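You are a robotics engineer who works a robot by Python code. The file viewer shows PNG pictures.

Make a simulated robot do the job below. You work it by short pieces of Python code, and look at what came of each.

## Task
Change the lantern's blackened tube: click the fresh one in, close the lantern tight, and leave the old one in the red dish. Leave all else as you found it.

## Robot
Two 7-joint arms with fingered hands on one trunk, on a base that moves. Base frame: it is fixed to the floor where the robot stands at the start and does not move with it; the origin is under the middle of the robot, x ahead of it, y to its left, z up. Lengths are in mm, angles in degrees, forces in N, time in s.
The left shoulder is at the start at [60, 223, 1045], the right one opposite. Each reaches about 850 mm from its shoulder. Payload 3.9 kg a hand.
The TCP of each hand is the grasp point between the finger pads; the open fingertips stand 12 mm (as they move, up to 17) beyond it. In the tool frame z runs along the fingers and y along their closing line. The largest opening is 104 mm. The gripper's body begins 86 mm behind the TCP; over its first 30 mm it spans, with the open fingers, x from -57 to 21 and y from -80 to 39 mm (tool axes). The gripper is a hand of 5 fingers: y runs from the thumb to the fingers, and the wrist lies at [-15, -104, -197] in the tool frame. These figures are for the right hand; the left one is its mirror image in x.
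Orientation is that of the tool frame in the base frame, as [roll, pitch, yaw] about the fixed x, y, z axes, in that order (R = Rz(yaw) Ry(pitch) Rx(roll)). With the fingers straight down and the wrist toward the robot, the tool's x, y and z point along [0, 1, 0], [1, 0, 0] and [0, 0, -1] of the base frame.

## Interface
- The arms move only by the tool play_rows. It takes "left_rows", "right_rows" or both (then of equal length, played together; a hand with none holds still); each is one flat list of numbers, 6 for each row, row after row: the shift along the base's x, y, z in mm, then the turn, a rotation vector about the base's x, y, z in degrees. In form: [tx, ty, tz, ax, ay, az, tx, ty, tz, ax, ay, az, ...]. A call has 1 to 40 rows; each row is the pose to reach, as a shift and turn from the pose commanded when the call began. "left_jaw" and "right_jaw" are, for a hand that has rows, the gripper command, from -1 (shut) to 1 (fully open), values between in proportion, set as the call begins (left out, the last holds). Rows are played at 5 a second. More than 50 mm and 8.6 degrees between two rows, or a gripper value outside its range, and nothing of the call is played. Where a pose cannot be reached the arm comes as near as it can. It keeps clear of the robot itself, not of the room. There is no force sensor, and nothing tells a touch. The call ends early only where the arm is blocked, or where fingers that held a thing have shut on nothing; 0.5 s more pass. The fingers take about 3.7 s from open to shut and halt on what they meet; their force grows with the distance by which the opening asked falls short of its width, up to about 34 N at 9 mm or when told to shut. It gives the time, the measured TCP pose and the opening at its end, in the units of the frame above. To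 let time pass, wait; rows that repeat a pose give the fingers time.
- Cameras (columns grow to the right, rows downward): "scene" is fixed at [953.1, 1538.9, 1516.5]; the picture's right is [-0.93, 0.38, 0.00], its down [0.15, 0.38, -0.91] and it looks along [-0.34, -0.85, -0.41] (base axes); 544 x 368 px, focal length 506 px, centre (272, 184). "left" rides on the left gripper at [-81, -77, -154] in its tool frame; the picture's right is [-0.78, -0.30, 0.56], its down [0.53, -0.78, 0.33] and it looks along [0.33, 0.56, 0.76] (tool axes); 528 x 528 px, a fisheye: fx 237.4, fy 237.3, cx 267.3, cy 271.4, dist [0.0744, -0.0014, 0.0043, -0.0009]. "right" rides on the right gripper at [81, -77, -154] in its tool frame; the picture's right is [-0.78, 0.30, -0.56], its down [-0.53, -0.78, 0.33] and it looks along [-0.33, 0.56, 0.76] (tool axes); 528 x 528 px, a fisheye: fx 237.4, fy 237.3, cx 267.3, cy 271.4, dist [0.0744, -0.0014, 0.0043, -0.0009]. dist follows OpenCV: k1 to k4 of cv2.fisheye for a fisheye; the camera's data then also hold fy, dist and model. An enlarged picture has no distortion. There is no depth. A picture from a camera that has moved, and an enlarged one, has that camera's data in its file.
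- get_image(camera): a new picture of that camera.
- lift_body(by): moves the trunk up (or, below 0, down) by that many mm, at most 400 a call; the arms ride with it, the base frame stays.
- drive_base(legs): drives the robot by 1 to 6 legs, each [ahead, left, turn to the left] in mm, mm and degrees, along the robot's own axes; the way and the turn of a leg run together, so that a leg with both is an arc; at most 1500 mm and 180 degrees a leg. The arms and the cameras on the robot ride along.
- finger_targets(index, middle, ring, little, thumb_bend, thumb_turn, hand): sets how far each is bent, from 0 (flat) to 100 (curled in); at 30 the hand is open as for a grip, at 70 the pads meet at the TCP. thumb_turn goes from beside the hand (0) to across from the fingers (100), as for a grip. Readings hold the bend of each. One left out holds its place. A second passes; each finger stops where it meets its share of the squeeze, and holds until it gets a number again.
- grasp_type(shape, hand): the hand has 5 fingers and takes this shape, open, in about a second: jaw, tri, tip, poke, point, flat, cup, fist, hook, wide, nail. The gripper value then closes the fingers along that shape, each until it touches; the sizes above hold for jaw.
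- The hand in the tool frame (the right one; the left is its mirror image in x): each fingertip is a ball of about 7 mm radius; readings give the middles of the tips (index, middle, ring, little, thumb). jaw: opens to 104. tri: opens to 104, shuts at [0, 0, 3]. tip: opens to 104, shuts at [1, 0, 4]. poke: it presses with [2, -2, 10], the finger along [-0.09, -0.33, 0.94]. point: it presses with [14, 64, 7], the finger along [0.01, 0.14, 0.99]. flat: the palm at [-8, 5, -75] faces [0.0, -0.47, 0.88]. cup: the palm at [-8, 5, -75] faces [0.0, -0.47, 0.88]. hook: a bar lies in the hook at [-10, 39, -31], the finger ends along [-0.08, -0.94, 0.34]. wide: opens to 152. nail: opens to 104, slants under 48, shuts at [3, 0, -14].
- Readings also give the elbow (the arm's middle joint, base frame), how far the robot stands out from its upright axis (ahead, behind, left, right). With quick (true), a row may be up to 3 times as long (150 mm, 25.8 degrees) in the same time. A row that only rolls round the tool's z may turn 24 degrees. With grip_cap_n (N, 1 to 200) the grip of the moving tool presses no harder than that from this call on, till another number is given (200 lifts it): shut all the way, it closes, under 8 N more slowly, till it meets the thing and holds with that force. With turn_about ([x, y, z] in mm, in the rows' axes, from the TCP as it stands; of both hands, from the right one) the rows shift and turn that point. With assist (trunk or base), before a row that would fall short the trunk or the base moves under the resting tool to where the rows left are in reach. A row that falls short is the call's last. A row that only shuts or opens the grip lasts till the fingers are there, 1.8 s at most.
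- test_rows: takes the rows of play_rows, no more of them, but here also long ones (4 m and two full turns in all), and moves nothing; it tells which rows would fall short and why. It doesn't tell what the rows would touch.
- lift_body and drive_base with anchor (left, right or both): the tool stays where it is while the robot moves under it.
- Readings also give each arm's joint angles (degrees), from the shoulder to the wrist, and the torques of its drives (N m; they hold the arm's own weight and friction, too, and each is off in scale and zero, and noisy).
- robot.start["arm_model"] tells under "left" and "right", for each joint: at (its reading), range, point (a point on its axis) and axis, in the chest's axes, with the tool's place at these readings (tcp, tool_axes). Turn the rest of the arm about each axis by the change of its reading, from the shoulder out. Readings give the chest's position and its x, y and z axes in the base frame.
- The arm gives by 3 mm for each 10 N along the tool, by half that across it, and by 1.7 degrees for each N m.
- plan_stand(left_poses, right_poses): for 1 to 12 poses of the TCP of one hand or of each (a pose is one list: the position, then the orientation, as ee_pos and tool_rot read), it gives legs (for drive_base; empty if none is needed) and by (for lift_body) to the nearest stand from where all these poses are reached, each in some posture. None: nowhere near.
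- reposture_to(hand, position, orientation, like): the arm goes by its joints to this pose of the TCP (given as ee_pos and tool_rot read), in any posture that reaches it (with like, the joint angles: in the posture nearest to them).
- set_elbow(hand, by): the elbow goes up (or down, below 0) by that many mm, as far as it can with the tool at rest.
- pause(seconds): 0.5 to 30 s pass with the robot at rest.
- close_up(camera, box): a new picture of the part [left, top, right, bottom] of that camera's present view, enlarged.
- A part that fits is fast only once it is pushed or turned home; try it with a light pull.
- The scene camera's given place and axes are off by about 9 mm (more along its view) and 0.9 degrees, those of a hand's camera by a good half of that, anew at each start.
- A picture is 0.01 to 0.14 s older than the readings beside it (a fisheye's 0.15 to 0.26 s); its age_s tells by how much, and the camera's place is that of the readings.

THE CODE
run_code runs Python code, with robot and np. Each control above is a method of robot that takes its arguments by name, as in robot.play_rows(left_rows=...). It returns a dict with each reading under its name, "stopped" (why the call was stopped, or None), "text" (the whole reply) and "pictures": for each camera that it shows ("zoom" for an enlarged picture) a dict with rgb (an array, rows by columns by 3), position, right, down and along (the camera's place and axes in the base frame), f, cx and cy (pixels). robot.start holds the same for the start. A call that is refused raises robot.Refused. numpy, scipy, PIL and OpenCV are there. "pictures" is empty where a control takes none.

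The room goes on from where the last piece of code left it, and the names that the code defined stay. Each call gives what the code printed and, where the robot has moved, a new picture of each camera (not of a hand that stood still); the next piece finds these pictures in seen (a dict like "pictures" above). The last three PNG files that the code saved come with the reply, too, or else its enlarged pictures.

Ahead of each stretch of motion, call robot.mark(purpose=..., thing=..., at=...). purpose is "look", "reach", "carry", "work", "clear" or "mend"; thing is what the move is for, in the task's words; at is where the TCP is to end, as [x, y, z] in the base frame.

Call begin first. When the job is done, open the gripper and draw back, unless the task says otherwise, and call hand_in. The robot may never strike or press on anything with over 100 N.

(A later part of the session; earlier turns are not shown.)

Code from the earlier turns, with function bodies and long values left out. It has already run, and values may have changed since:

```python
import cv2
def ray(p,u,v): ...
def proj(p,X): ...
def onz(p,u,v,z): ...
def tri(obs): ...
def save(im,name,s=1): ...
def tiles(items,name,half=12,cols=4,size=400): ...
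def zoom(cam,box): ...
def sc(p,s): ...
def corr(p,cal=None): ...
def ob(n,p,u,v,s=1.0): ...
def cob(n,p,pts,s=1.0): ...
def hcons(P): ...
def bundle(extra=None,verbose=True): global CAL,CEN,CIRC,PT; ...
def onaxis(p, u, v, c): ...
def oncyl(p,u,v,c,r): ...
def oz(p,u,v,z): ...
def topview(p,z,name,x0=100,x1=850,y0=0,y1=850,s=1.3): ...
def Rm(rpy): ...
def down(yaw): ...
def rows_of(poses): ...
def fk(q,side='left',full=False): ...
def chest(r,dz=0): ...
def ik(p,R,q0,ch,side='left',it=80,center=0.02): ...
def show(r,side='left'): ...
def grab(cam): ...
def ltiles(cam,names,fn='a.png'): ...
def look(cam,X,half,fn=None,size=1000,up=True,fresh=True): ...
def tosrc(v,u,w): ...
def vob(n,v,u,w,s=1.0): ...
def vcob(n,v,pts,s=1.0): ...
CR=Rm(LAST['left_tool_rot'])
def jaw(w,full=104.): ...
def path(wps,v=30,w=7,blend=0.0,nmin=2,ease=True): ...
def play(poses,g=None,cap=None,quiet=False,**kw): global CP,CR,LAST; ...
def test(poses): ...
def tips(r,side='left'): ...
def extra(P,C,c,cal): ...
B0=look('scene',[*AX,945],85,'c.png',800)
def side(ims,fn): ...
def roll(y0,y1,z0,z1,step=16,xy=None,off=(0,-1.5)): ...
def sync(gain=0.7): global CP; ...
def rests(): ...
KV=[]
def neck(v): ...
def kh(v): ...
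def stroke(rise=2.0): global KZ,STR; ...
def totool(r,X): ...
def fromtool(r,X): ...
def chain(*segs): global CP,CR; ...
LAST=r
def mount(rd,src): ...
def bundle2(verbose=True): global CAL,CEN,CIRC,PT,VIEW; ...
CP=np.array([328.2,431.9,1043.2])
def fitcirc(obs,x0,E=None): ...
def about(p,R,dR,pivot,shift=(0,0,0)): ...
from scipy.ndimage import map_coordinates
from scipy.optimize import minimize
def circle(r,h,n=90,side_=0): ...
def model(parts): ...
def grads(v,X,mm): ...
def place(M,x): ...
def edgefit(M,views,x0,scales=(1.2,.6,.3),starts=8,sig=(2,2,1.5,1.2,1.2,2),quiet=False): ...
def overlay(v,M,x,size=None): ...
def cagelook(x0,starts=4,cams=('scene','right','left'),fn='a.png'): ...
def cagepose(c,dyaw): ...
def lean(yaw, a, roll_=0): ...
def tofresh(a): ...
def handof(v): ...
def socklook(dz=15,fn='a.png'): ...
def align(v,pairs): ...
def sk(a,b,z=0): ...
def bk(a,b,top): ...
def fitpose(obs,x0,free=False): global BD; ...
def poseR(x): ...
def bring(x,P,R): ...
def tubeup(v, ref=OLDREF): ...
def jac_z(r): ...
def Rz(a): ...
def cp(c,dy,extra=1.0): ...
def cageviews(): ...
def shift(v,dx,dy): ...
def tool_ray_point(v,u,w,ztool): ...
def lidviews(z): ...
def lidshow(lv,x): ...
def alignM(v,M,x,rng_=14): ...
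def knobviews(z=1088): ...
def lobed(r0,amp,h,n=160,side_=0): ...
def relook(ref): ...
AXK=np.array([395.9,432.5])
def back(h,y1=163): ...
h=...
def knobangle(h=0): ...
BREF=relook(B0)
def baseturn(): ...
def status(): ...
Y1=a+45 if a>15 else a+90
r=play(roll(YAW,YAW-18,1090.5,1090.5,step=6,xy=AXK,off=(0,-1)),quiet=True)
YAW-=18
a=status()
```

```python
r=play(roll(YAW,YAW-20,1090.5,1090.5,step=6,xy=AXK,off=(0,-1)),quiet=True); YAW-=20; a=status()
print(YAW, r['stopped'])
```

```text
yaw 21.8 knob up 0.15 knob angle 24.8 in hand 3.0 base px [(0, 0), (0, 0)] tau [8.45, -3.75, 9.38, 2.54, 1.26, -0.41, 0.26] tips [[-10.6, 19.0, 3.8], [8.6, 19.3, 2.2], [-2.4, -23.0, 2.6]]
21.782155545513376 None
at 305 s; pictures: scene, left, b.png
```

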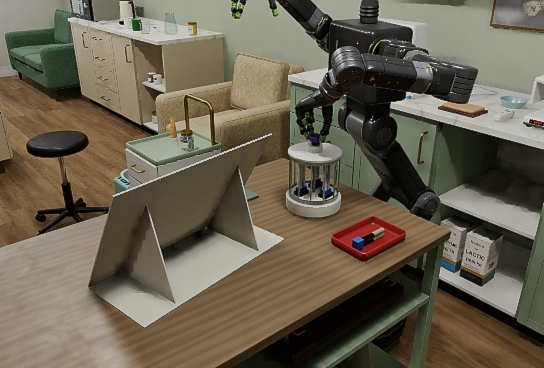

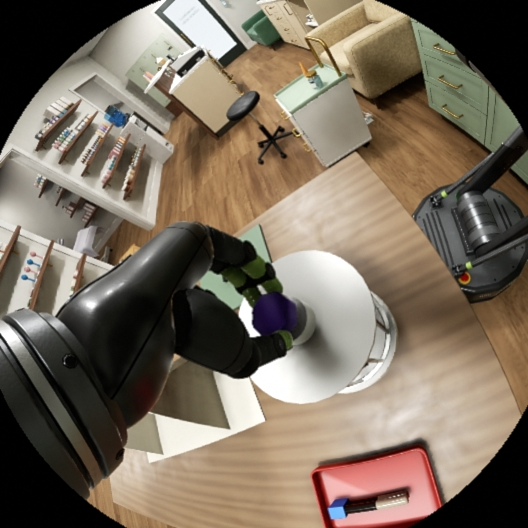

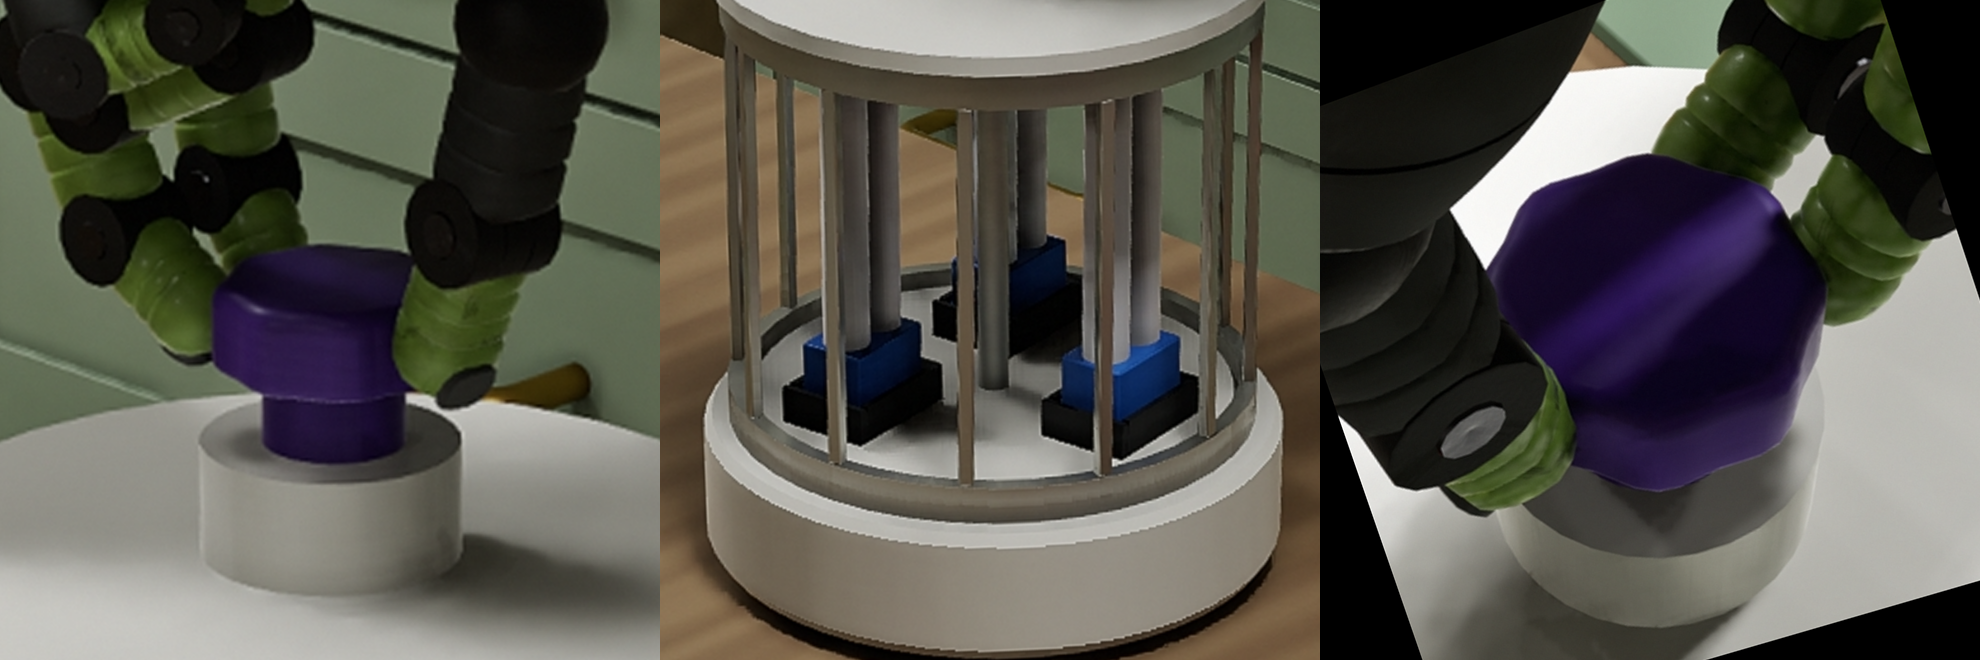

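```python
r=play(roll(YAW,YAW-24,1090.5,1090.5,step=6,xy=AXK,off=(0,-1)),quiet=True); YAW-=24; a=status()
print(YAW, r['stopped'])
```

```text
yaw -2.2 knob up 0.0 knob angle 6.5 in hand 8.7 base px [(0, 0), (0, 0)] tau [9.75, -2.31, 9.0, 1.95, 1.09, -1.05, 0.21] tips [[-8.0, 20.6, 4.3], [10.1, 18.1, 4.1], [-3.1, -22.1, 3.7]]
-2.217844454486624 None
at 307 s; pictures: scene, left, b.png
```

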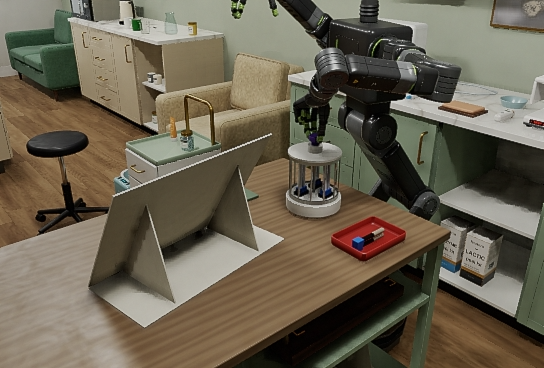

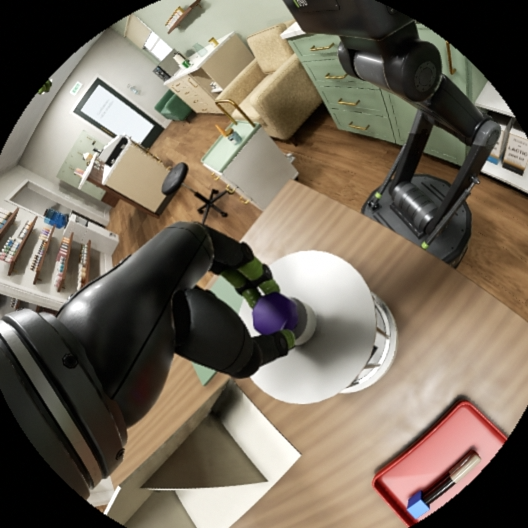

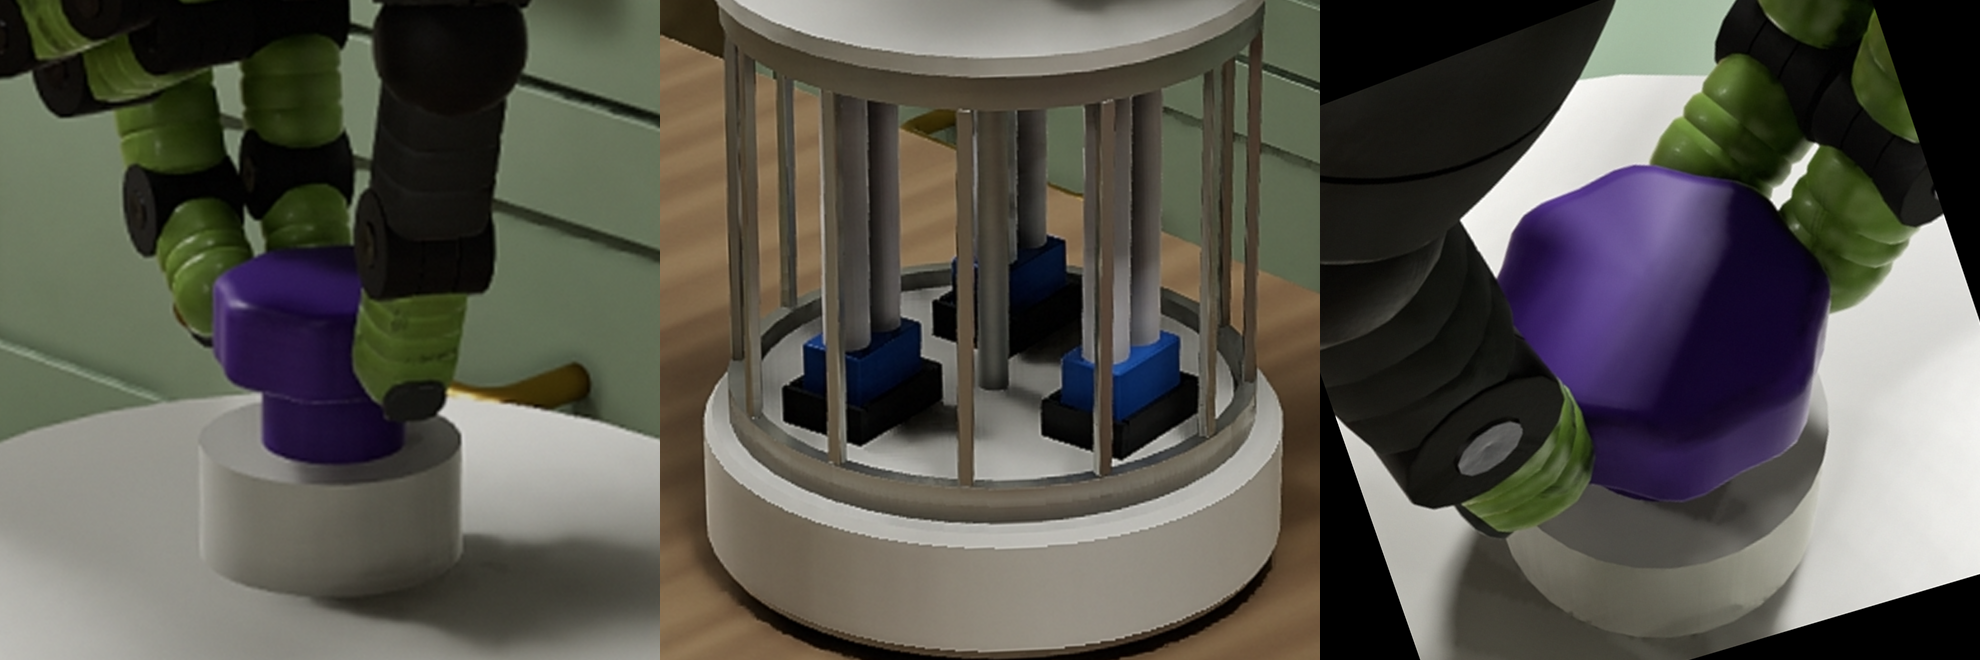

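```python
r=play(roll(YAW,YAW-14,1090.5,1090.5,step=5,xy=AXK,off=(0,-1)),quiet=True); YAW-=14; a=status()
print(YAW, r['stopped']); print(r['text'][:1500])
```

```text
yaw -16.2 knob up 0.01 knob angle 34.7 in hand 5.9 base px [(0, 0), (0, 0)] tau [10.46, -2.6, 8.78, 2.56, 1.09, -1.04, 0.11] tips [[-8.0, 20.6, 4.3], [10.1, 18.1, 4.1], [-0.8, -21.9, 3.5]]
-16.217844454486624 None
time: 308.4
left_ee_pos: [397.1, 431.9, 1091.7]
left_tool_rot: [-180.0, -0.4, -15.7]
left_width: 22.0
left_shape: tri
left_bend: [60.0, 61.0, 100.0, 100.0, 59.0, 100.0]
left_fingertips: [[-8.0, 20.6, 4.3], [10.1, 18.1, 4.1], [25.7, -4.2, -64.5], [36.8, -4.4, -70.3], [-0.8, -21.9, 3.5]]
left_joint angles: [93.3, 70.9, -82.1, 75.2, 125.7, -105.0, -93.2]
left_joint torques: [10.46, -2.6, 8.78, 2.56, 1.09, -1.04, 0.11]
left_elbow: [138.1, 523.3, 1237.2]
right_ee_pos: [429.6, 84.9, 1358.4]
right_tool_rot: [-179.7, 0.1, 89.9]
right_width: 103.9
right_shape: jaw
right_bend: [30.0, 30.0, 30.0, 30.0, 30.0, 97.0]
right_fingertips: [[6.3, 58.1, 3.3], [-10.6, 58.7, 4.1], [-27.9, 59.3, 0.4], [-43.1, 56.5, -18.6], [0.1, -58.9, 1.6]]
right_joint angles: [130.3, 0.7, -79.2, 70.9, -90.9, 101.1, -109.6]
right_joint torques: [9.74, 2.2, 3.29, -3.18, -0.76, -0.36, 0.03]
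right_elbow: [264.5, -210.8, 1441.5]
left joints allow a turn about the tool's z of: [80.0, -260.0]
trunk travel left (down, up): [-340.0, 52.0]
robot x, y, heading: [0.7, 3.2, 0.1]
stands out: [505.0, 339.0, 596.0, 276.0]
chest position: [-25.9, 4.2, 1227.7]
chest axes: [[0.9999, 0.0, -0.0117], [0.0, 1.0, -0.0032], [0.0117, 0.0032, 0.9999]]
at 308 s; pictures: scene, left, b.png
```

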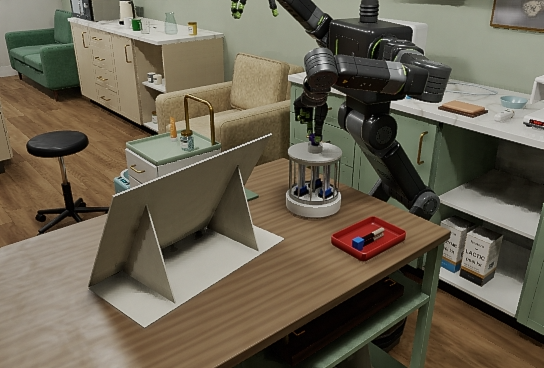

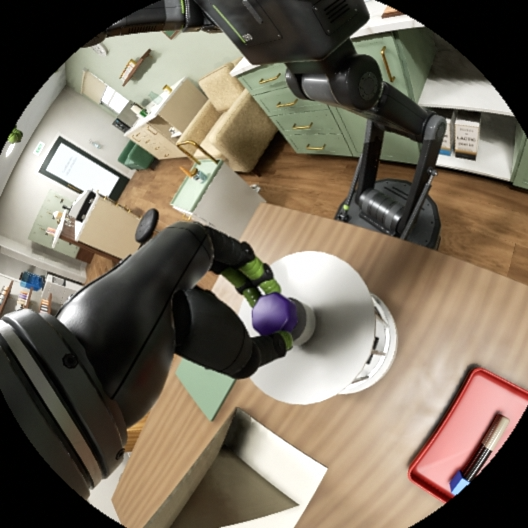

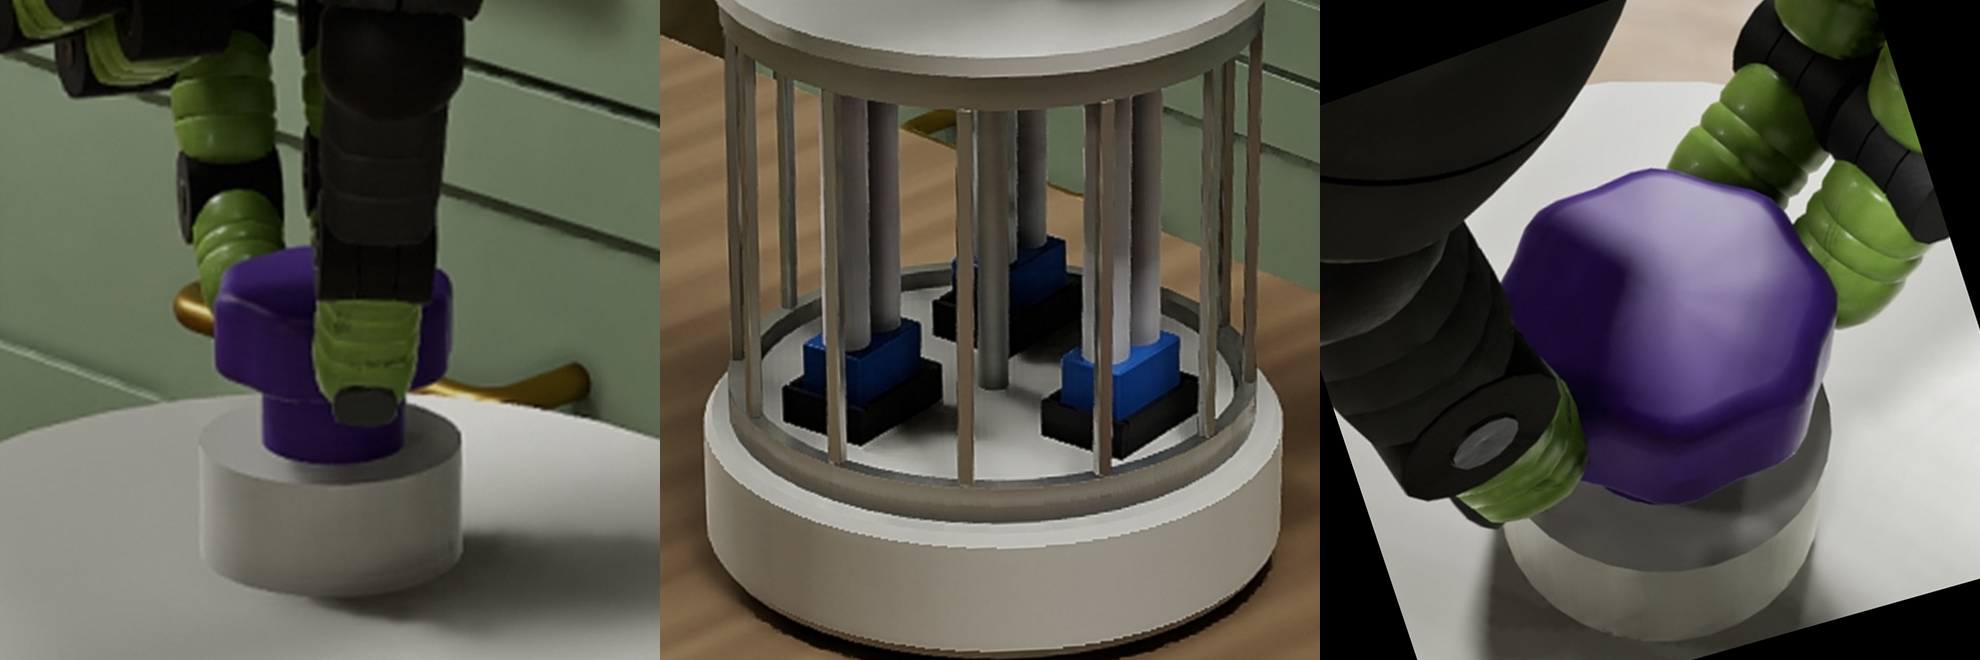

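```python
import inspect
print(CP, YAW)
print(test(roll(YAW,124,1090.5,1090.5,step=20,xy=AXK,off=(0,-1))))
```

```text
[ 395.6  431.5 1090.5] -16.217844454486624
every row is in reach
None
at 308 s; pictures: scene
```

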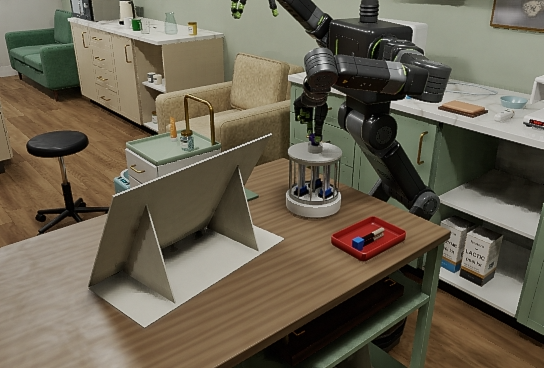

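```python
back(0.0,124.0); YAW=124.0
a=status()
```

```text
err free [-0.6 -0.5 -0.8]
yaw 124.0 knob up 0.04 knob angle 36.3 in hand 2.3 base px [(0, 0), (-1, 0)] tau [7.32, -1.47, 9.5, -0.63, -0.47, 0.39, 0.11] tips [[-8.2, 28.7, 3.7], [9.2, 29.4, 3.8], [0.8, -30.3, 3.1]]
at 312 s; pictures: scene, left, b.png
```

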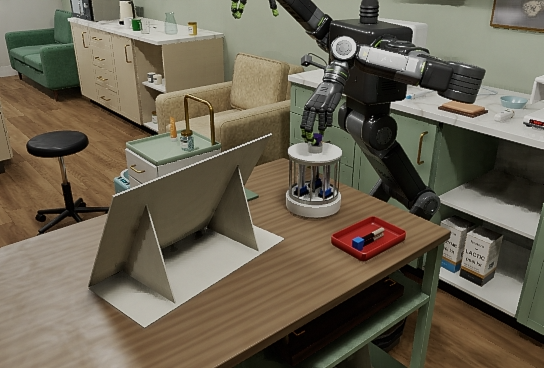

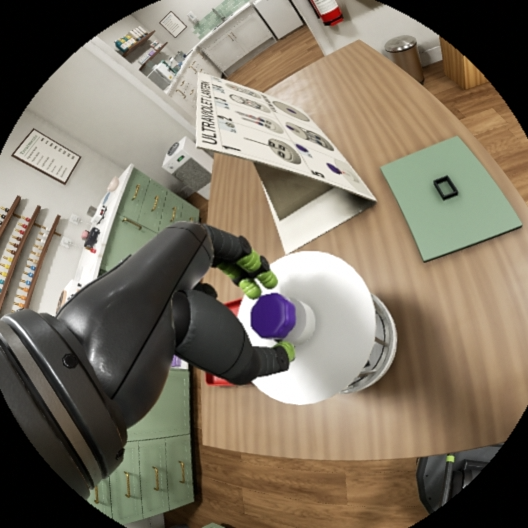

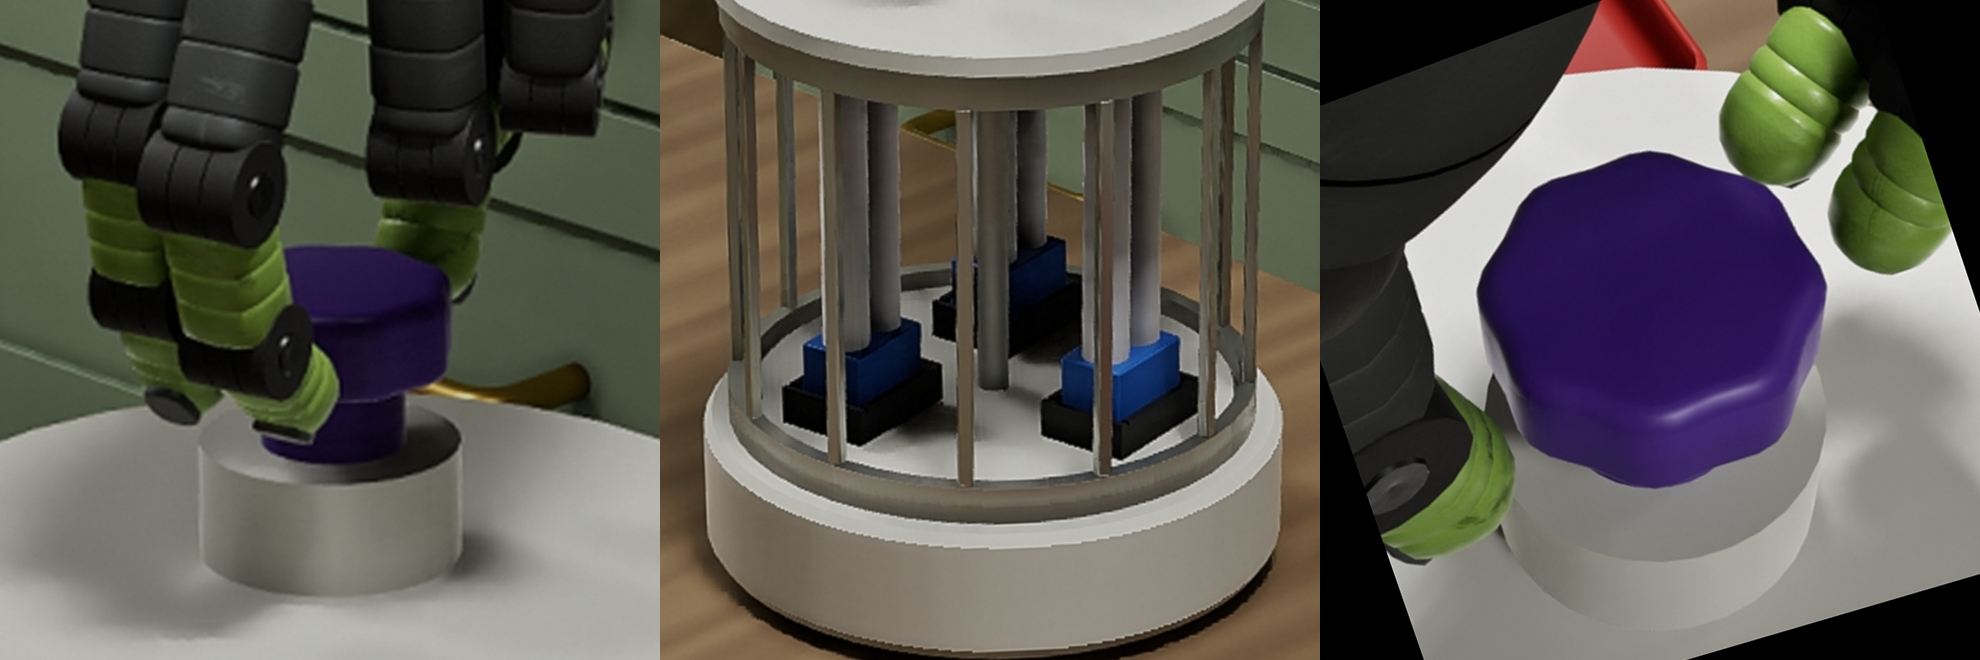

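```python
r=play([(CP,CR)],g=-1,cap=30,quiet=True); print(r['left_width'])
r=play(roll(YAW,YAW-24,1090.5,1090.5,step=6,xy=AXK,off=(0,-1)),quiet=True); YAW-=24; a=status()
print(YAW, r['stopped'], r['left_tool_rot'])
```

```text
21.9
yaw 100.0 knob up -0.06 knob angle 25.7 in hand 15.7 base px [(-1, 0), (-1, 0)] tau [6.58, -1.75, 9.89, 1.14, 0.04, 1.68, 0.05] tips [[-10.1, 18.8, 4.1], [11.2, 15.9, 3.9], [-4.6, -21.9, 3.1]]
100.0 None [-179.9, -0.2, 100.5]
at 316 s; pictures: scene, left, b.png
```

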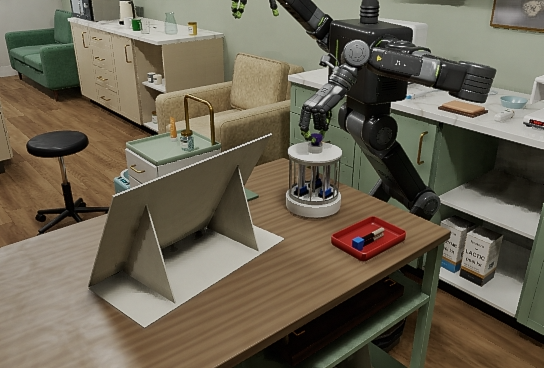

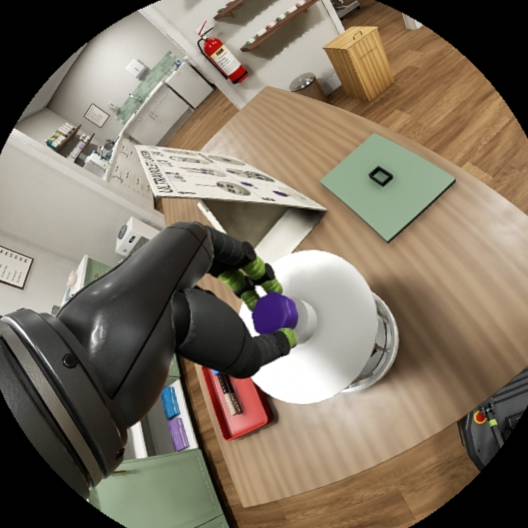

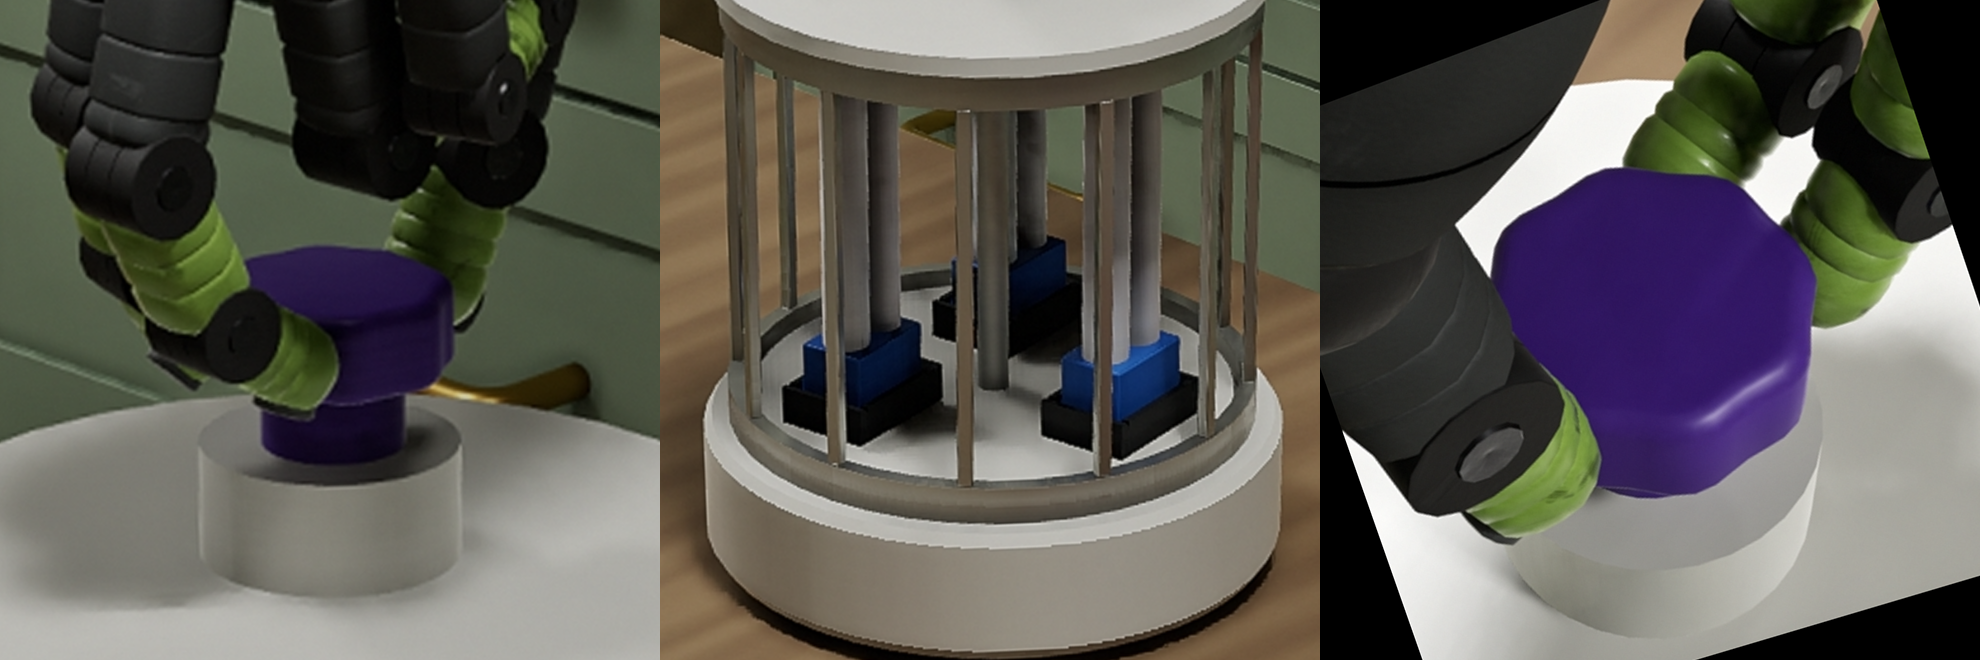

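```python
r=play(roll(YAW,YAW-14,1090.5,1090.5,step=5,xy=AXK,off=(0,-1)),quiet=True); YAW-=14; a=status()
print(YAW, r['stopped'], r['left_tool_rot'])
```

```text
yaw 86.0 knob up 0.02 knob angle 13.9 in hand 17.9 base px [(-7, 2), (-8, 5)] tau [6.63, -2.32, 10.13, 1.55, 0.34, 1.87, -0.03] tips [[-8.7, 19.3, 3.4], [11.2, 15.9, 3.9], [-2.4, -21.8, 2.9]]
86.0 None [-179.9, -0.1, 86.7]
at 317 s; pictures: scene, left, b.png
```

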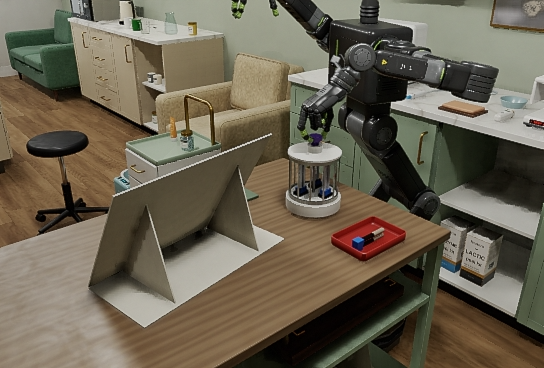

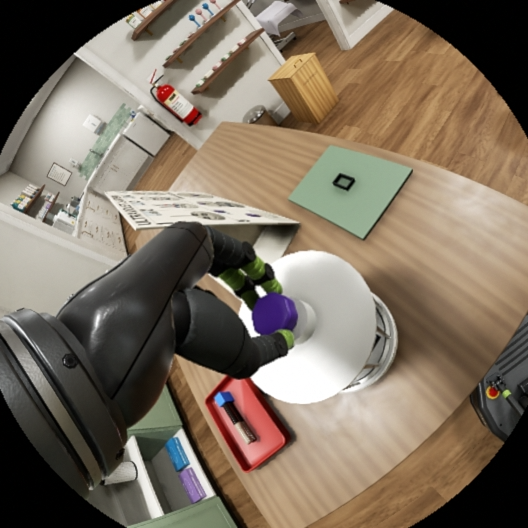

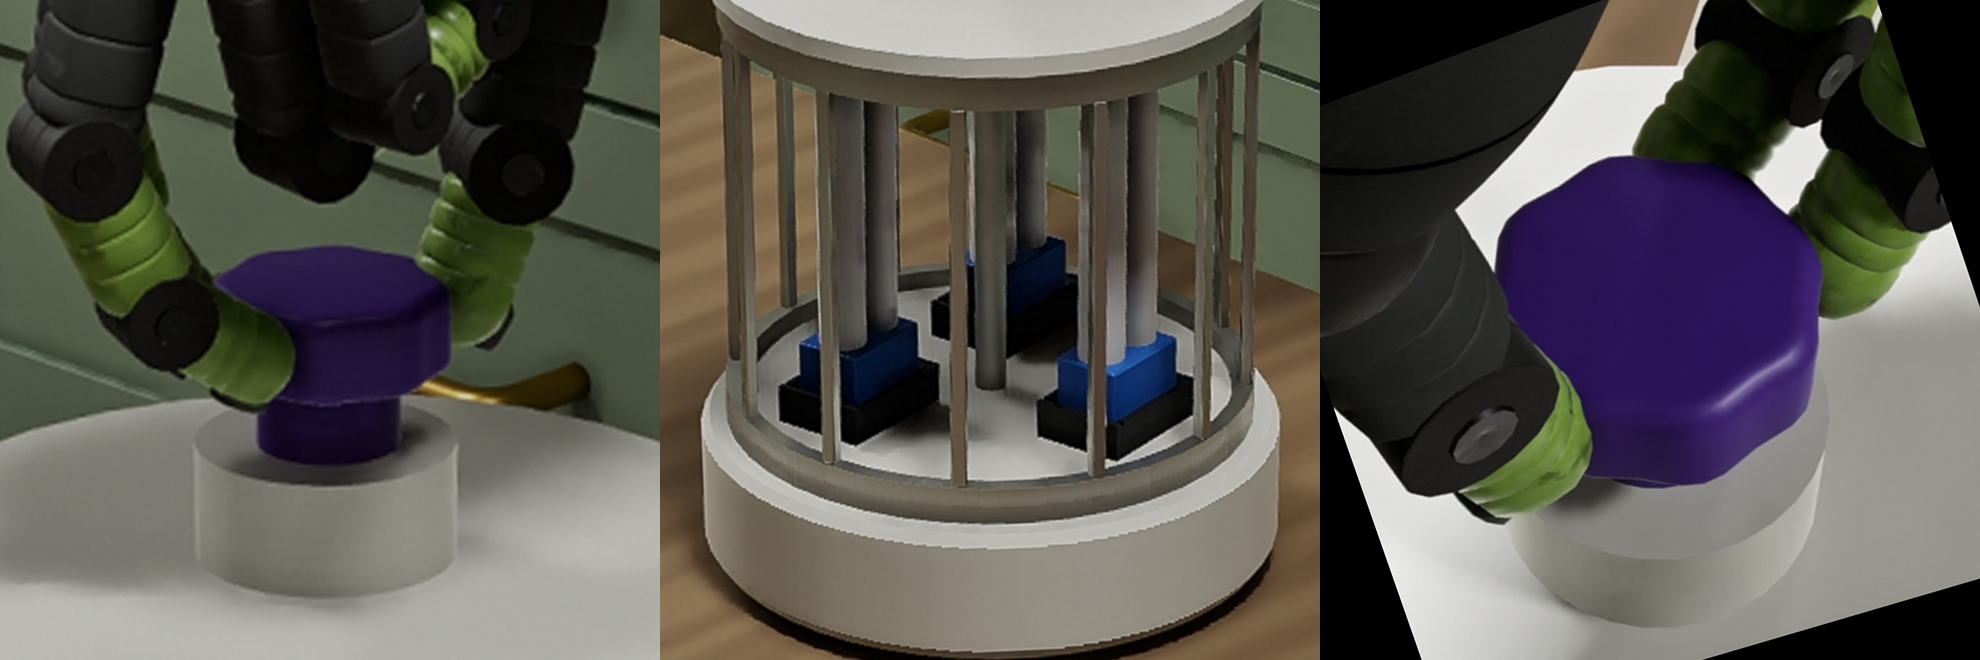

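```python
r=robot.get_image(camera='right'); save(r['pictures']['right']['rgb'],'r.png',1)
```

```text
at 317 s; pictures: r.png
```

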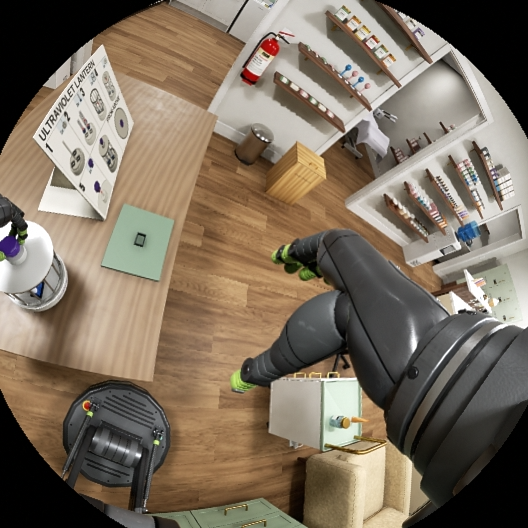

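```python
z=zoom('right',[10,40,170,220])
im=z['rgb']; print(im.shape)
from PIL import Image
Image.fromarray(im).rotate(-55,expand=True,resample=Image.BICUBIC).resize((1400,1400),Image.LANCZOS).save('r.png')
```

```text
(528, 528, 3)
at 317 s; pictures: r.png
```

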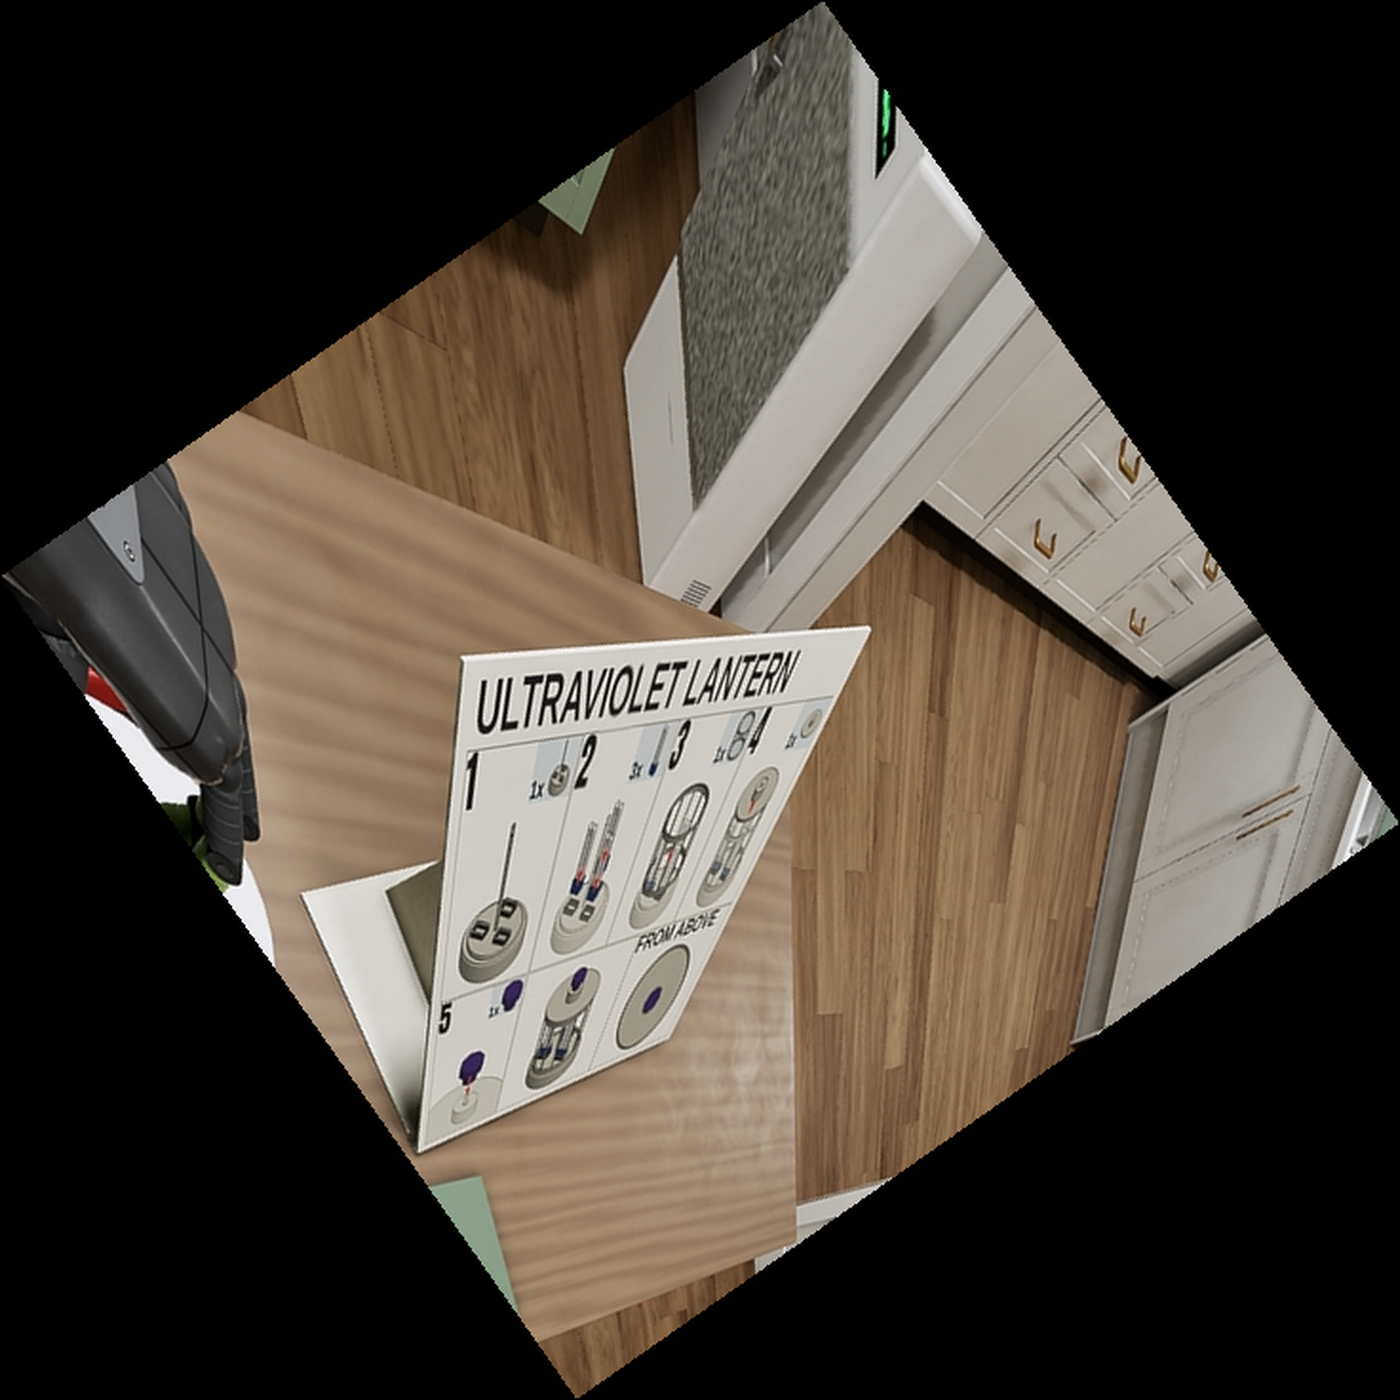

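```python
ps=roll(YAW,YAW-1,1090.5,1088.3,step=5,xy=AXK,off=(0,-1))+roll(YAW-1,YAW-14,1088.3,1088.3,step=4,xy=AXK,off=(0,-1))
r=play(ps,quiet=True); YAW-=14; a=status()
print(YAW, r['stopped'], r['left_tool_rot'], r['left_ee_pos'])
```

```text
Traceback (most recent call last):
  File "code95", line 2, in <module>
    r=play(ps,quiet=True); YAW-=14; a=status()
                                      ~~~~~~^^
  File "code83", line 23, in status
    v=relook(KV[0]); hh=kh(v); a,vl=knobangle(max(hh,0)); bt,b=baseturn(); yaw=CR.as_euler('xyz',degrees=True)[2]
                        ~~^^^
  File "code24", line 6, in kh
    def kh(v): return (N0-neck(v))/PXMM
                          ~~~~^^^
  File "code24", line 3, in neck
    a=v['rgb'][430:640,385:425].astype(float); m=(a[...,2]-a[...,1]).mean(1); th=0.5*np.percentile(m[m>10],50)
                                                                                     ~~~~~~~~~~~~~^^^^^^^^^^^^
IndexError: index -1 is out of bounds for axis 0 with size 0
at 319 s; pictures: scene, left, 746_zoom.png
```

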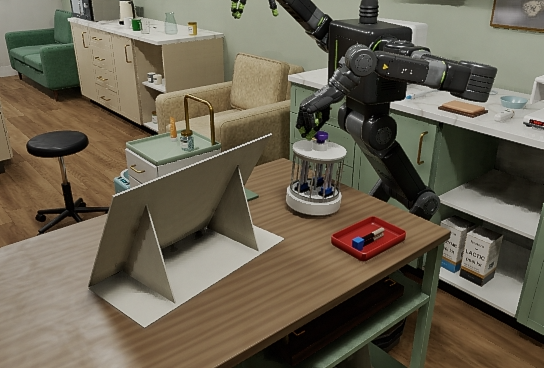

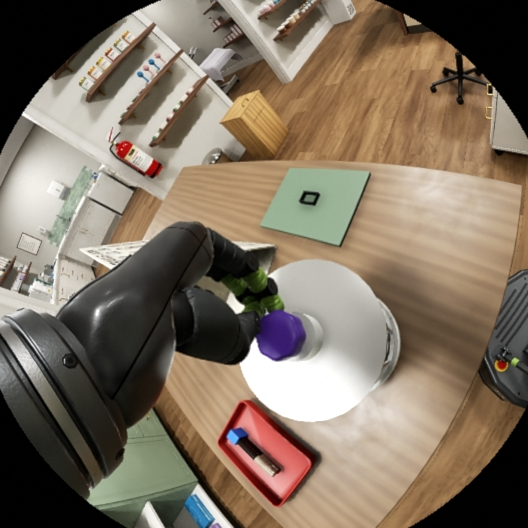

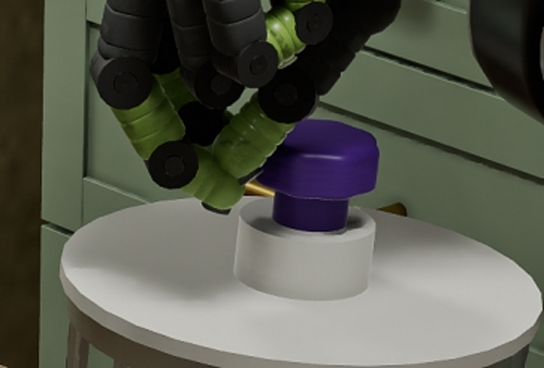

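```python
print(r['text'][:900]); print(CP, CR.as_euler('xyz',degrees=True), YAW)
v1=look('scene',[396,432,1000],140); v2=look('left',[390,440,1085],60); v3=look('right',[396,432,1000],140)
side([cv2.resize(x['rgb'],(660,660)) for x in (v1,v2,v3)],'b.png')
```

```text
time: 318.9
left_ee_pos: [401.8, 427.5, 1090.1]
left_tool_rot: [179.9, -0.3, 71.8]
left_width: 13.2
left_shape: tri
left_bend: [72.0, 70.0, 100.0, 100.0, 66.0, 100.0]
left_fingertips: [[-7.8, 3.6, -0.1], [11.3, 10.5, 1.8], [25.7, -4.0, -66.1], [37.8, -5.5, -70.5], [10.8, 4.8, -6.9]]
left_joint angles: [89.9, 92.9, -77.4, 111.5, 93.6, -63.6, 0.7]
left_joint torques: [5.34, 3.93, 8.36, -0.57, -0.05, -0.93, 0.05]
left_elbow: [17.6, 553.6, 1231.0]
right_ee_pos: [430.2, 83.5, 1359.1]
right_tool_rot: [-179.7, 0.0, 89.9]
right_width: 103.9
right_shape: jaw
right_bend: [30.0, 30.0, 30.0, 30.0, 30.0, 97.0]
right_fingertips: [[6.3, 58.1, 3.3], [-10.6, 58.7, 4.1], [-27.9, 59.3, 0.4], [-43.1, 56.5, -18.6], [0.1, -58.9, 1.6]]
right_joint angles: [130.6, 0.4, -79.1, 70.0, -90.9, 101.2, -110.1]
right_joint torques: [10.17, 1.58, 2.48, -3.42, -0.76, -0.27, 0.07]
right_elbow: [260.6, -208.3, 1439.1]
left
[ 396.9  432.2 1088.3] [180.   0.  72.] 72.0
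at 319 s; pictures: b.png
```

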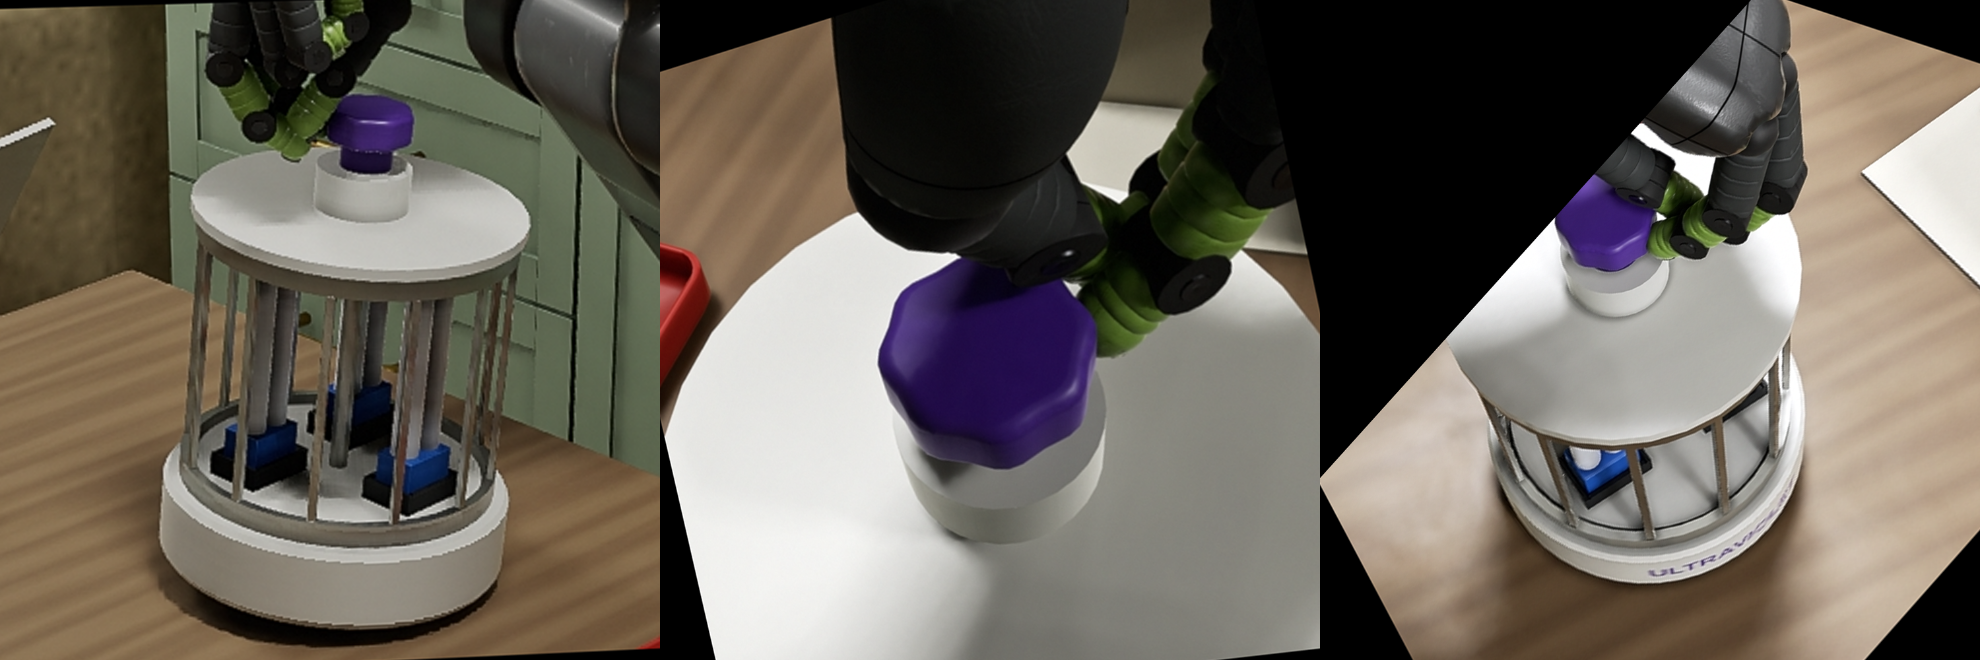

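```python
print(r['stopped']); print(r['text'][900:])
q=robot.get_image(camera='left'); print(q['text'][:700])
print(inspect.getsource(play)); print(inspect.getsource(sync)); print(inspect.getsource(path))
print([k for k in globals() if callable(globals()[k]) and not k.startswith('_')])
v1=look('scene',[385,432,1085],50); v2=look('left',[382,432,1090],40); v3=look('right',[390,432,1090],50)
side([cv2.resize(x['rgb'],(660,660)) for x in (v1,v2,v3)],'b.png')
```

```text
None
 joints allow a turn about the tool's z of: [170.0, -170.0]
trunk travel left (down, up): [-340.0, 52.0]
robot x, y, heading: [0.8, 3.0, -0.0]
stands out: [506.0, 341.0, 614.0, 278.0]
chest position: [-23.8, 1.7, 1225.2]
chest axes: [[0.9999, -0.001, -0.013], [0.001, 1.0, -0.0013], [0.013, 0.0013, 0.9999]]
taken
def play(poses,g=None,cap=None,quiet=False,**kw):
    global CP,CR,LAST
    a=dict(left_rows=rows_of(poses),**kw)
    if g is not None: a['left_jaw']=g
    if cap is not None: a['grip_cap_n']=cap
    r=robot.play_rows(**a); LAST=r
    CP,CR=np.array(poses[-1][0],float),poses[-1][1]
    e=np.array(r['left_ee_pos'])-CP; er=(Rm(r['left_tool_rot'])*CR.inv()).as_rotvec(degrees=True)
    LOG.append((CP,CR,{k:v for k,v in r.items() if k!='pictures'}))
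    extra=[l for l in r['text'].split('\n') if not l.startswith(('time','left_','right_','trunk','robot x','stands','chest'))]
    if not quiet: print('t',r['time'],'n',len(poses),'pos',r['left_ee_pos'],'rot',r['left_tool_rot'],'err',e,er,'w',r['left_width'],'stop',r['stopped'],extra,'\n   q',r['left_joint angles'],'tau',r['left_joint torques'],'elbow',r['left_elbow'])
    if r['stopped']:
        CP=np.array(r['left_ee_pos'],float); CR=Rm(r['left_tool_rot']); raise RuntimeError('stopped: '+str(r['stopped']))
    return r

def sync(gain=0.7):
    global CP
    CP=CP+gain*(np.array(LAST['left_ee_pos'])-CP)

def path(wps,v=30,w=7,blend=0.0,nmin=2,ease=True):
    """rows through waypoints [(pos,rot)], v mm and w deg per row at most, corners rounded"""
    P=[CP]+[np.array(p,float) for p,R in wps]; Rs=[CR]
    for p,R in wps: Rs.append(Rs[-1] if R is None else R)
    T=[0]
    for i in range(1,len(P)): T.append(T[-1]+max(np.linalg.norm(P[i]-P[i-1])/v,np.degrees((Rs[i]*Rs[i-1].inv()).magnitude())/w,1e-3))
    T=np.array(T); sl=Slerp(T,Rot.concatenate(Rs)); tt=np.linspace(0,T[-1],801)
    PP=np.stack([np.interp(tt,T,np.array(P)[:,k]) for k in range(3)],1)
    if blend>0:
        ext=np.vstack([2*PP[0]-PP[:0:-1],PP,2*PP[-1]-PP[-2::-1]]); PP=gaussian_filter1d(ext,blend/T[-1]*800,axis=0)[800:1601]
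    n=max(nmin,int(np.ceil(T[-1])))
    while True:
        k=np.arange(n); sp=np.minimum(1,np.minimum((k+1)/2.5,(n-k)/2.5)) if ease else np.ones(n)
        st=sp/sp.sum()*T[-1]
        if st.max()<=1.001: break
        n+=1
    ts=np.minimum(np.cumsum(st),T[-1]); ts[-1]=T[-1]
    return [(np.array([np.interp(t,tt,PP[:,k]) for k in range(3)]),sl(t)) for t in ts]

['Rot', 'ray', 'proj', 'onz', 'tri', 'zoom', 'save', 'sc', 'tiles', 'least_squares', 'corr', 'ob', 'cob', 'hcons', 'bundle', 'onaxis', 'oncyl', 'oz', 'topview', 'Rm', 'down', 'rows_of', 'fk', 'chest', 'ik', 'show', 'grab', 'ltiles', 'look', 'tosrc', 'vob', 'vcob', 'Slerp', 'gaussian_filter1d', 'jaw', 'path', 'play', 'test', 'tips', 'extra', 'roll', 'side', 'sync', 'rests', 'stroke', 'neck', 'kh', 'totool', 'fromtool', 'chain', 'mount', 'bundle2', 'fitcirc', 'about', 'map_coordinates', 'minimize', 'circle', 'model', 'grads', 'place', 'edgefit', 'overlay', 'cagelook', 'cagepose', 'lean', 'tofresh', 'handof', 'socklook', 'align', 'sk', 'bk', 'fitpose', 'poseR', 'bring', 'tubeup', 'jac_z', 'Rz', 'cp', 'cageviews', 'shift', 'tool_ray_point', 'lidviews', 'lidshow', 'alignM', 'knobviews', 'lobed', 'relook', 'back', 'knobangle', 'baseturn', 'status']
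at 319 s; pictures: b.png
```

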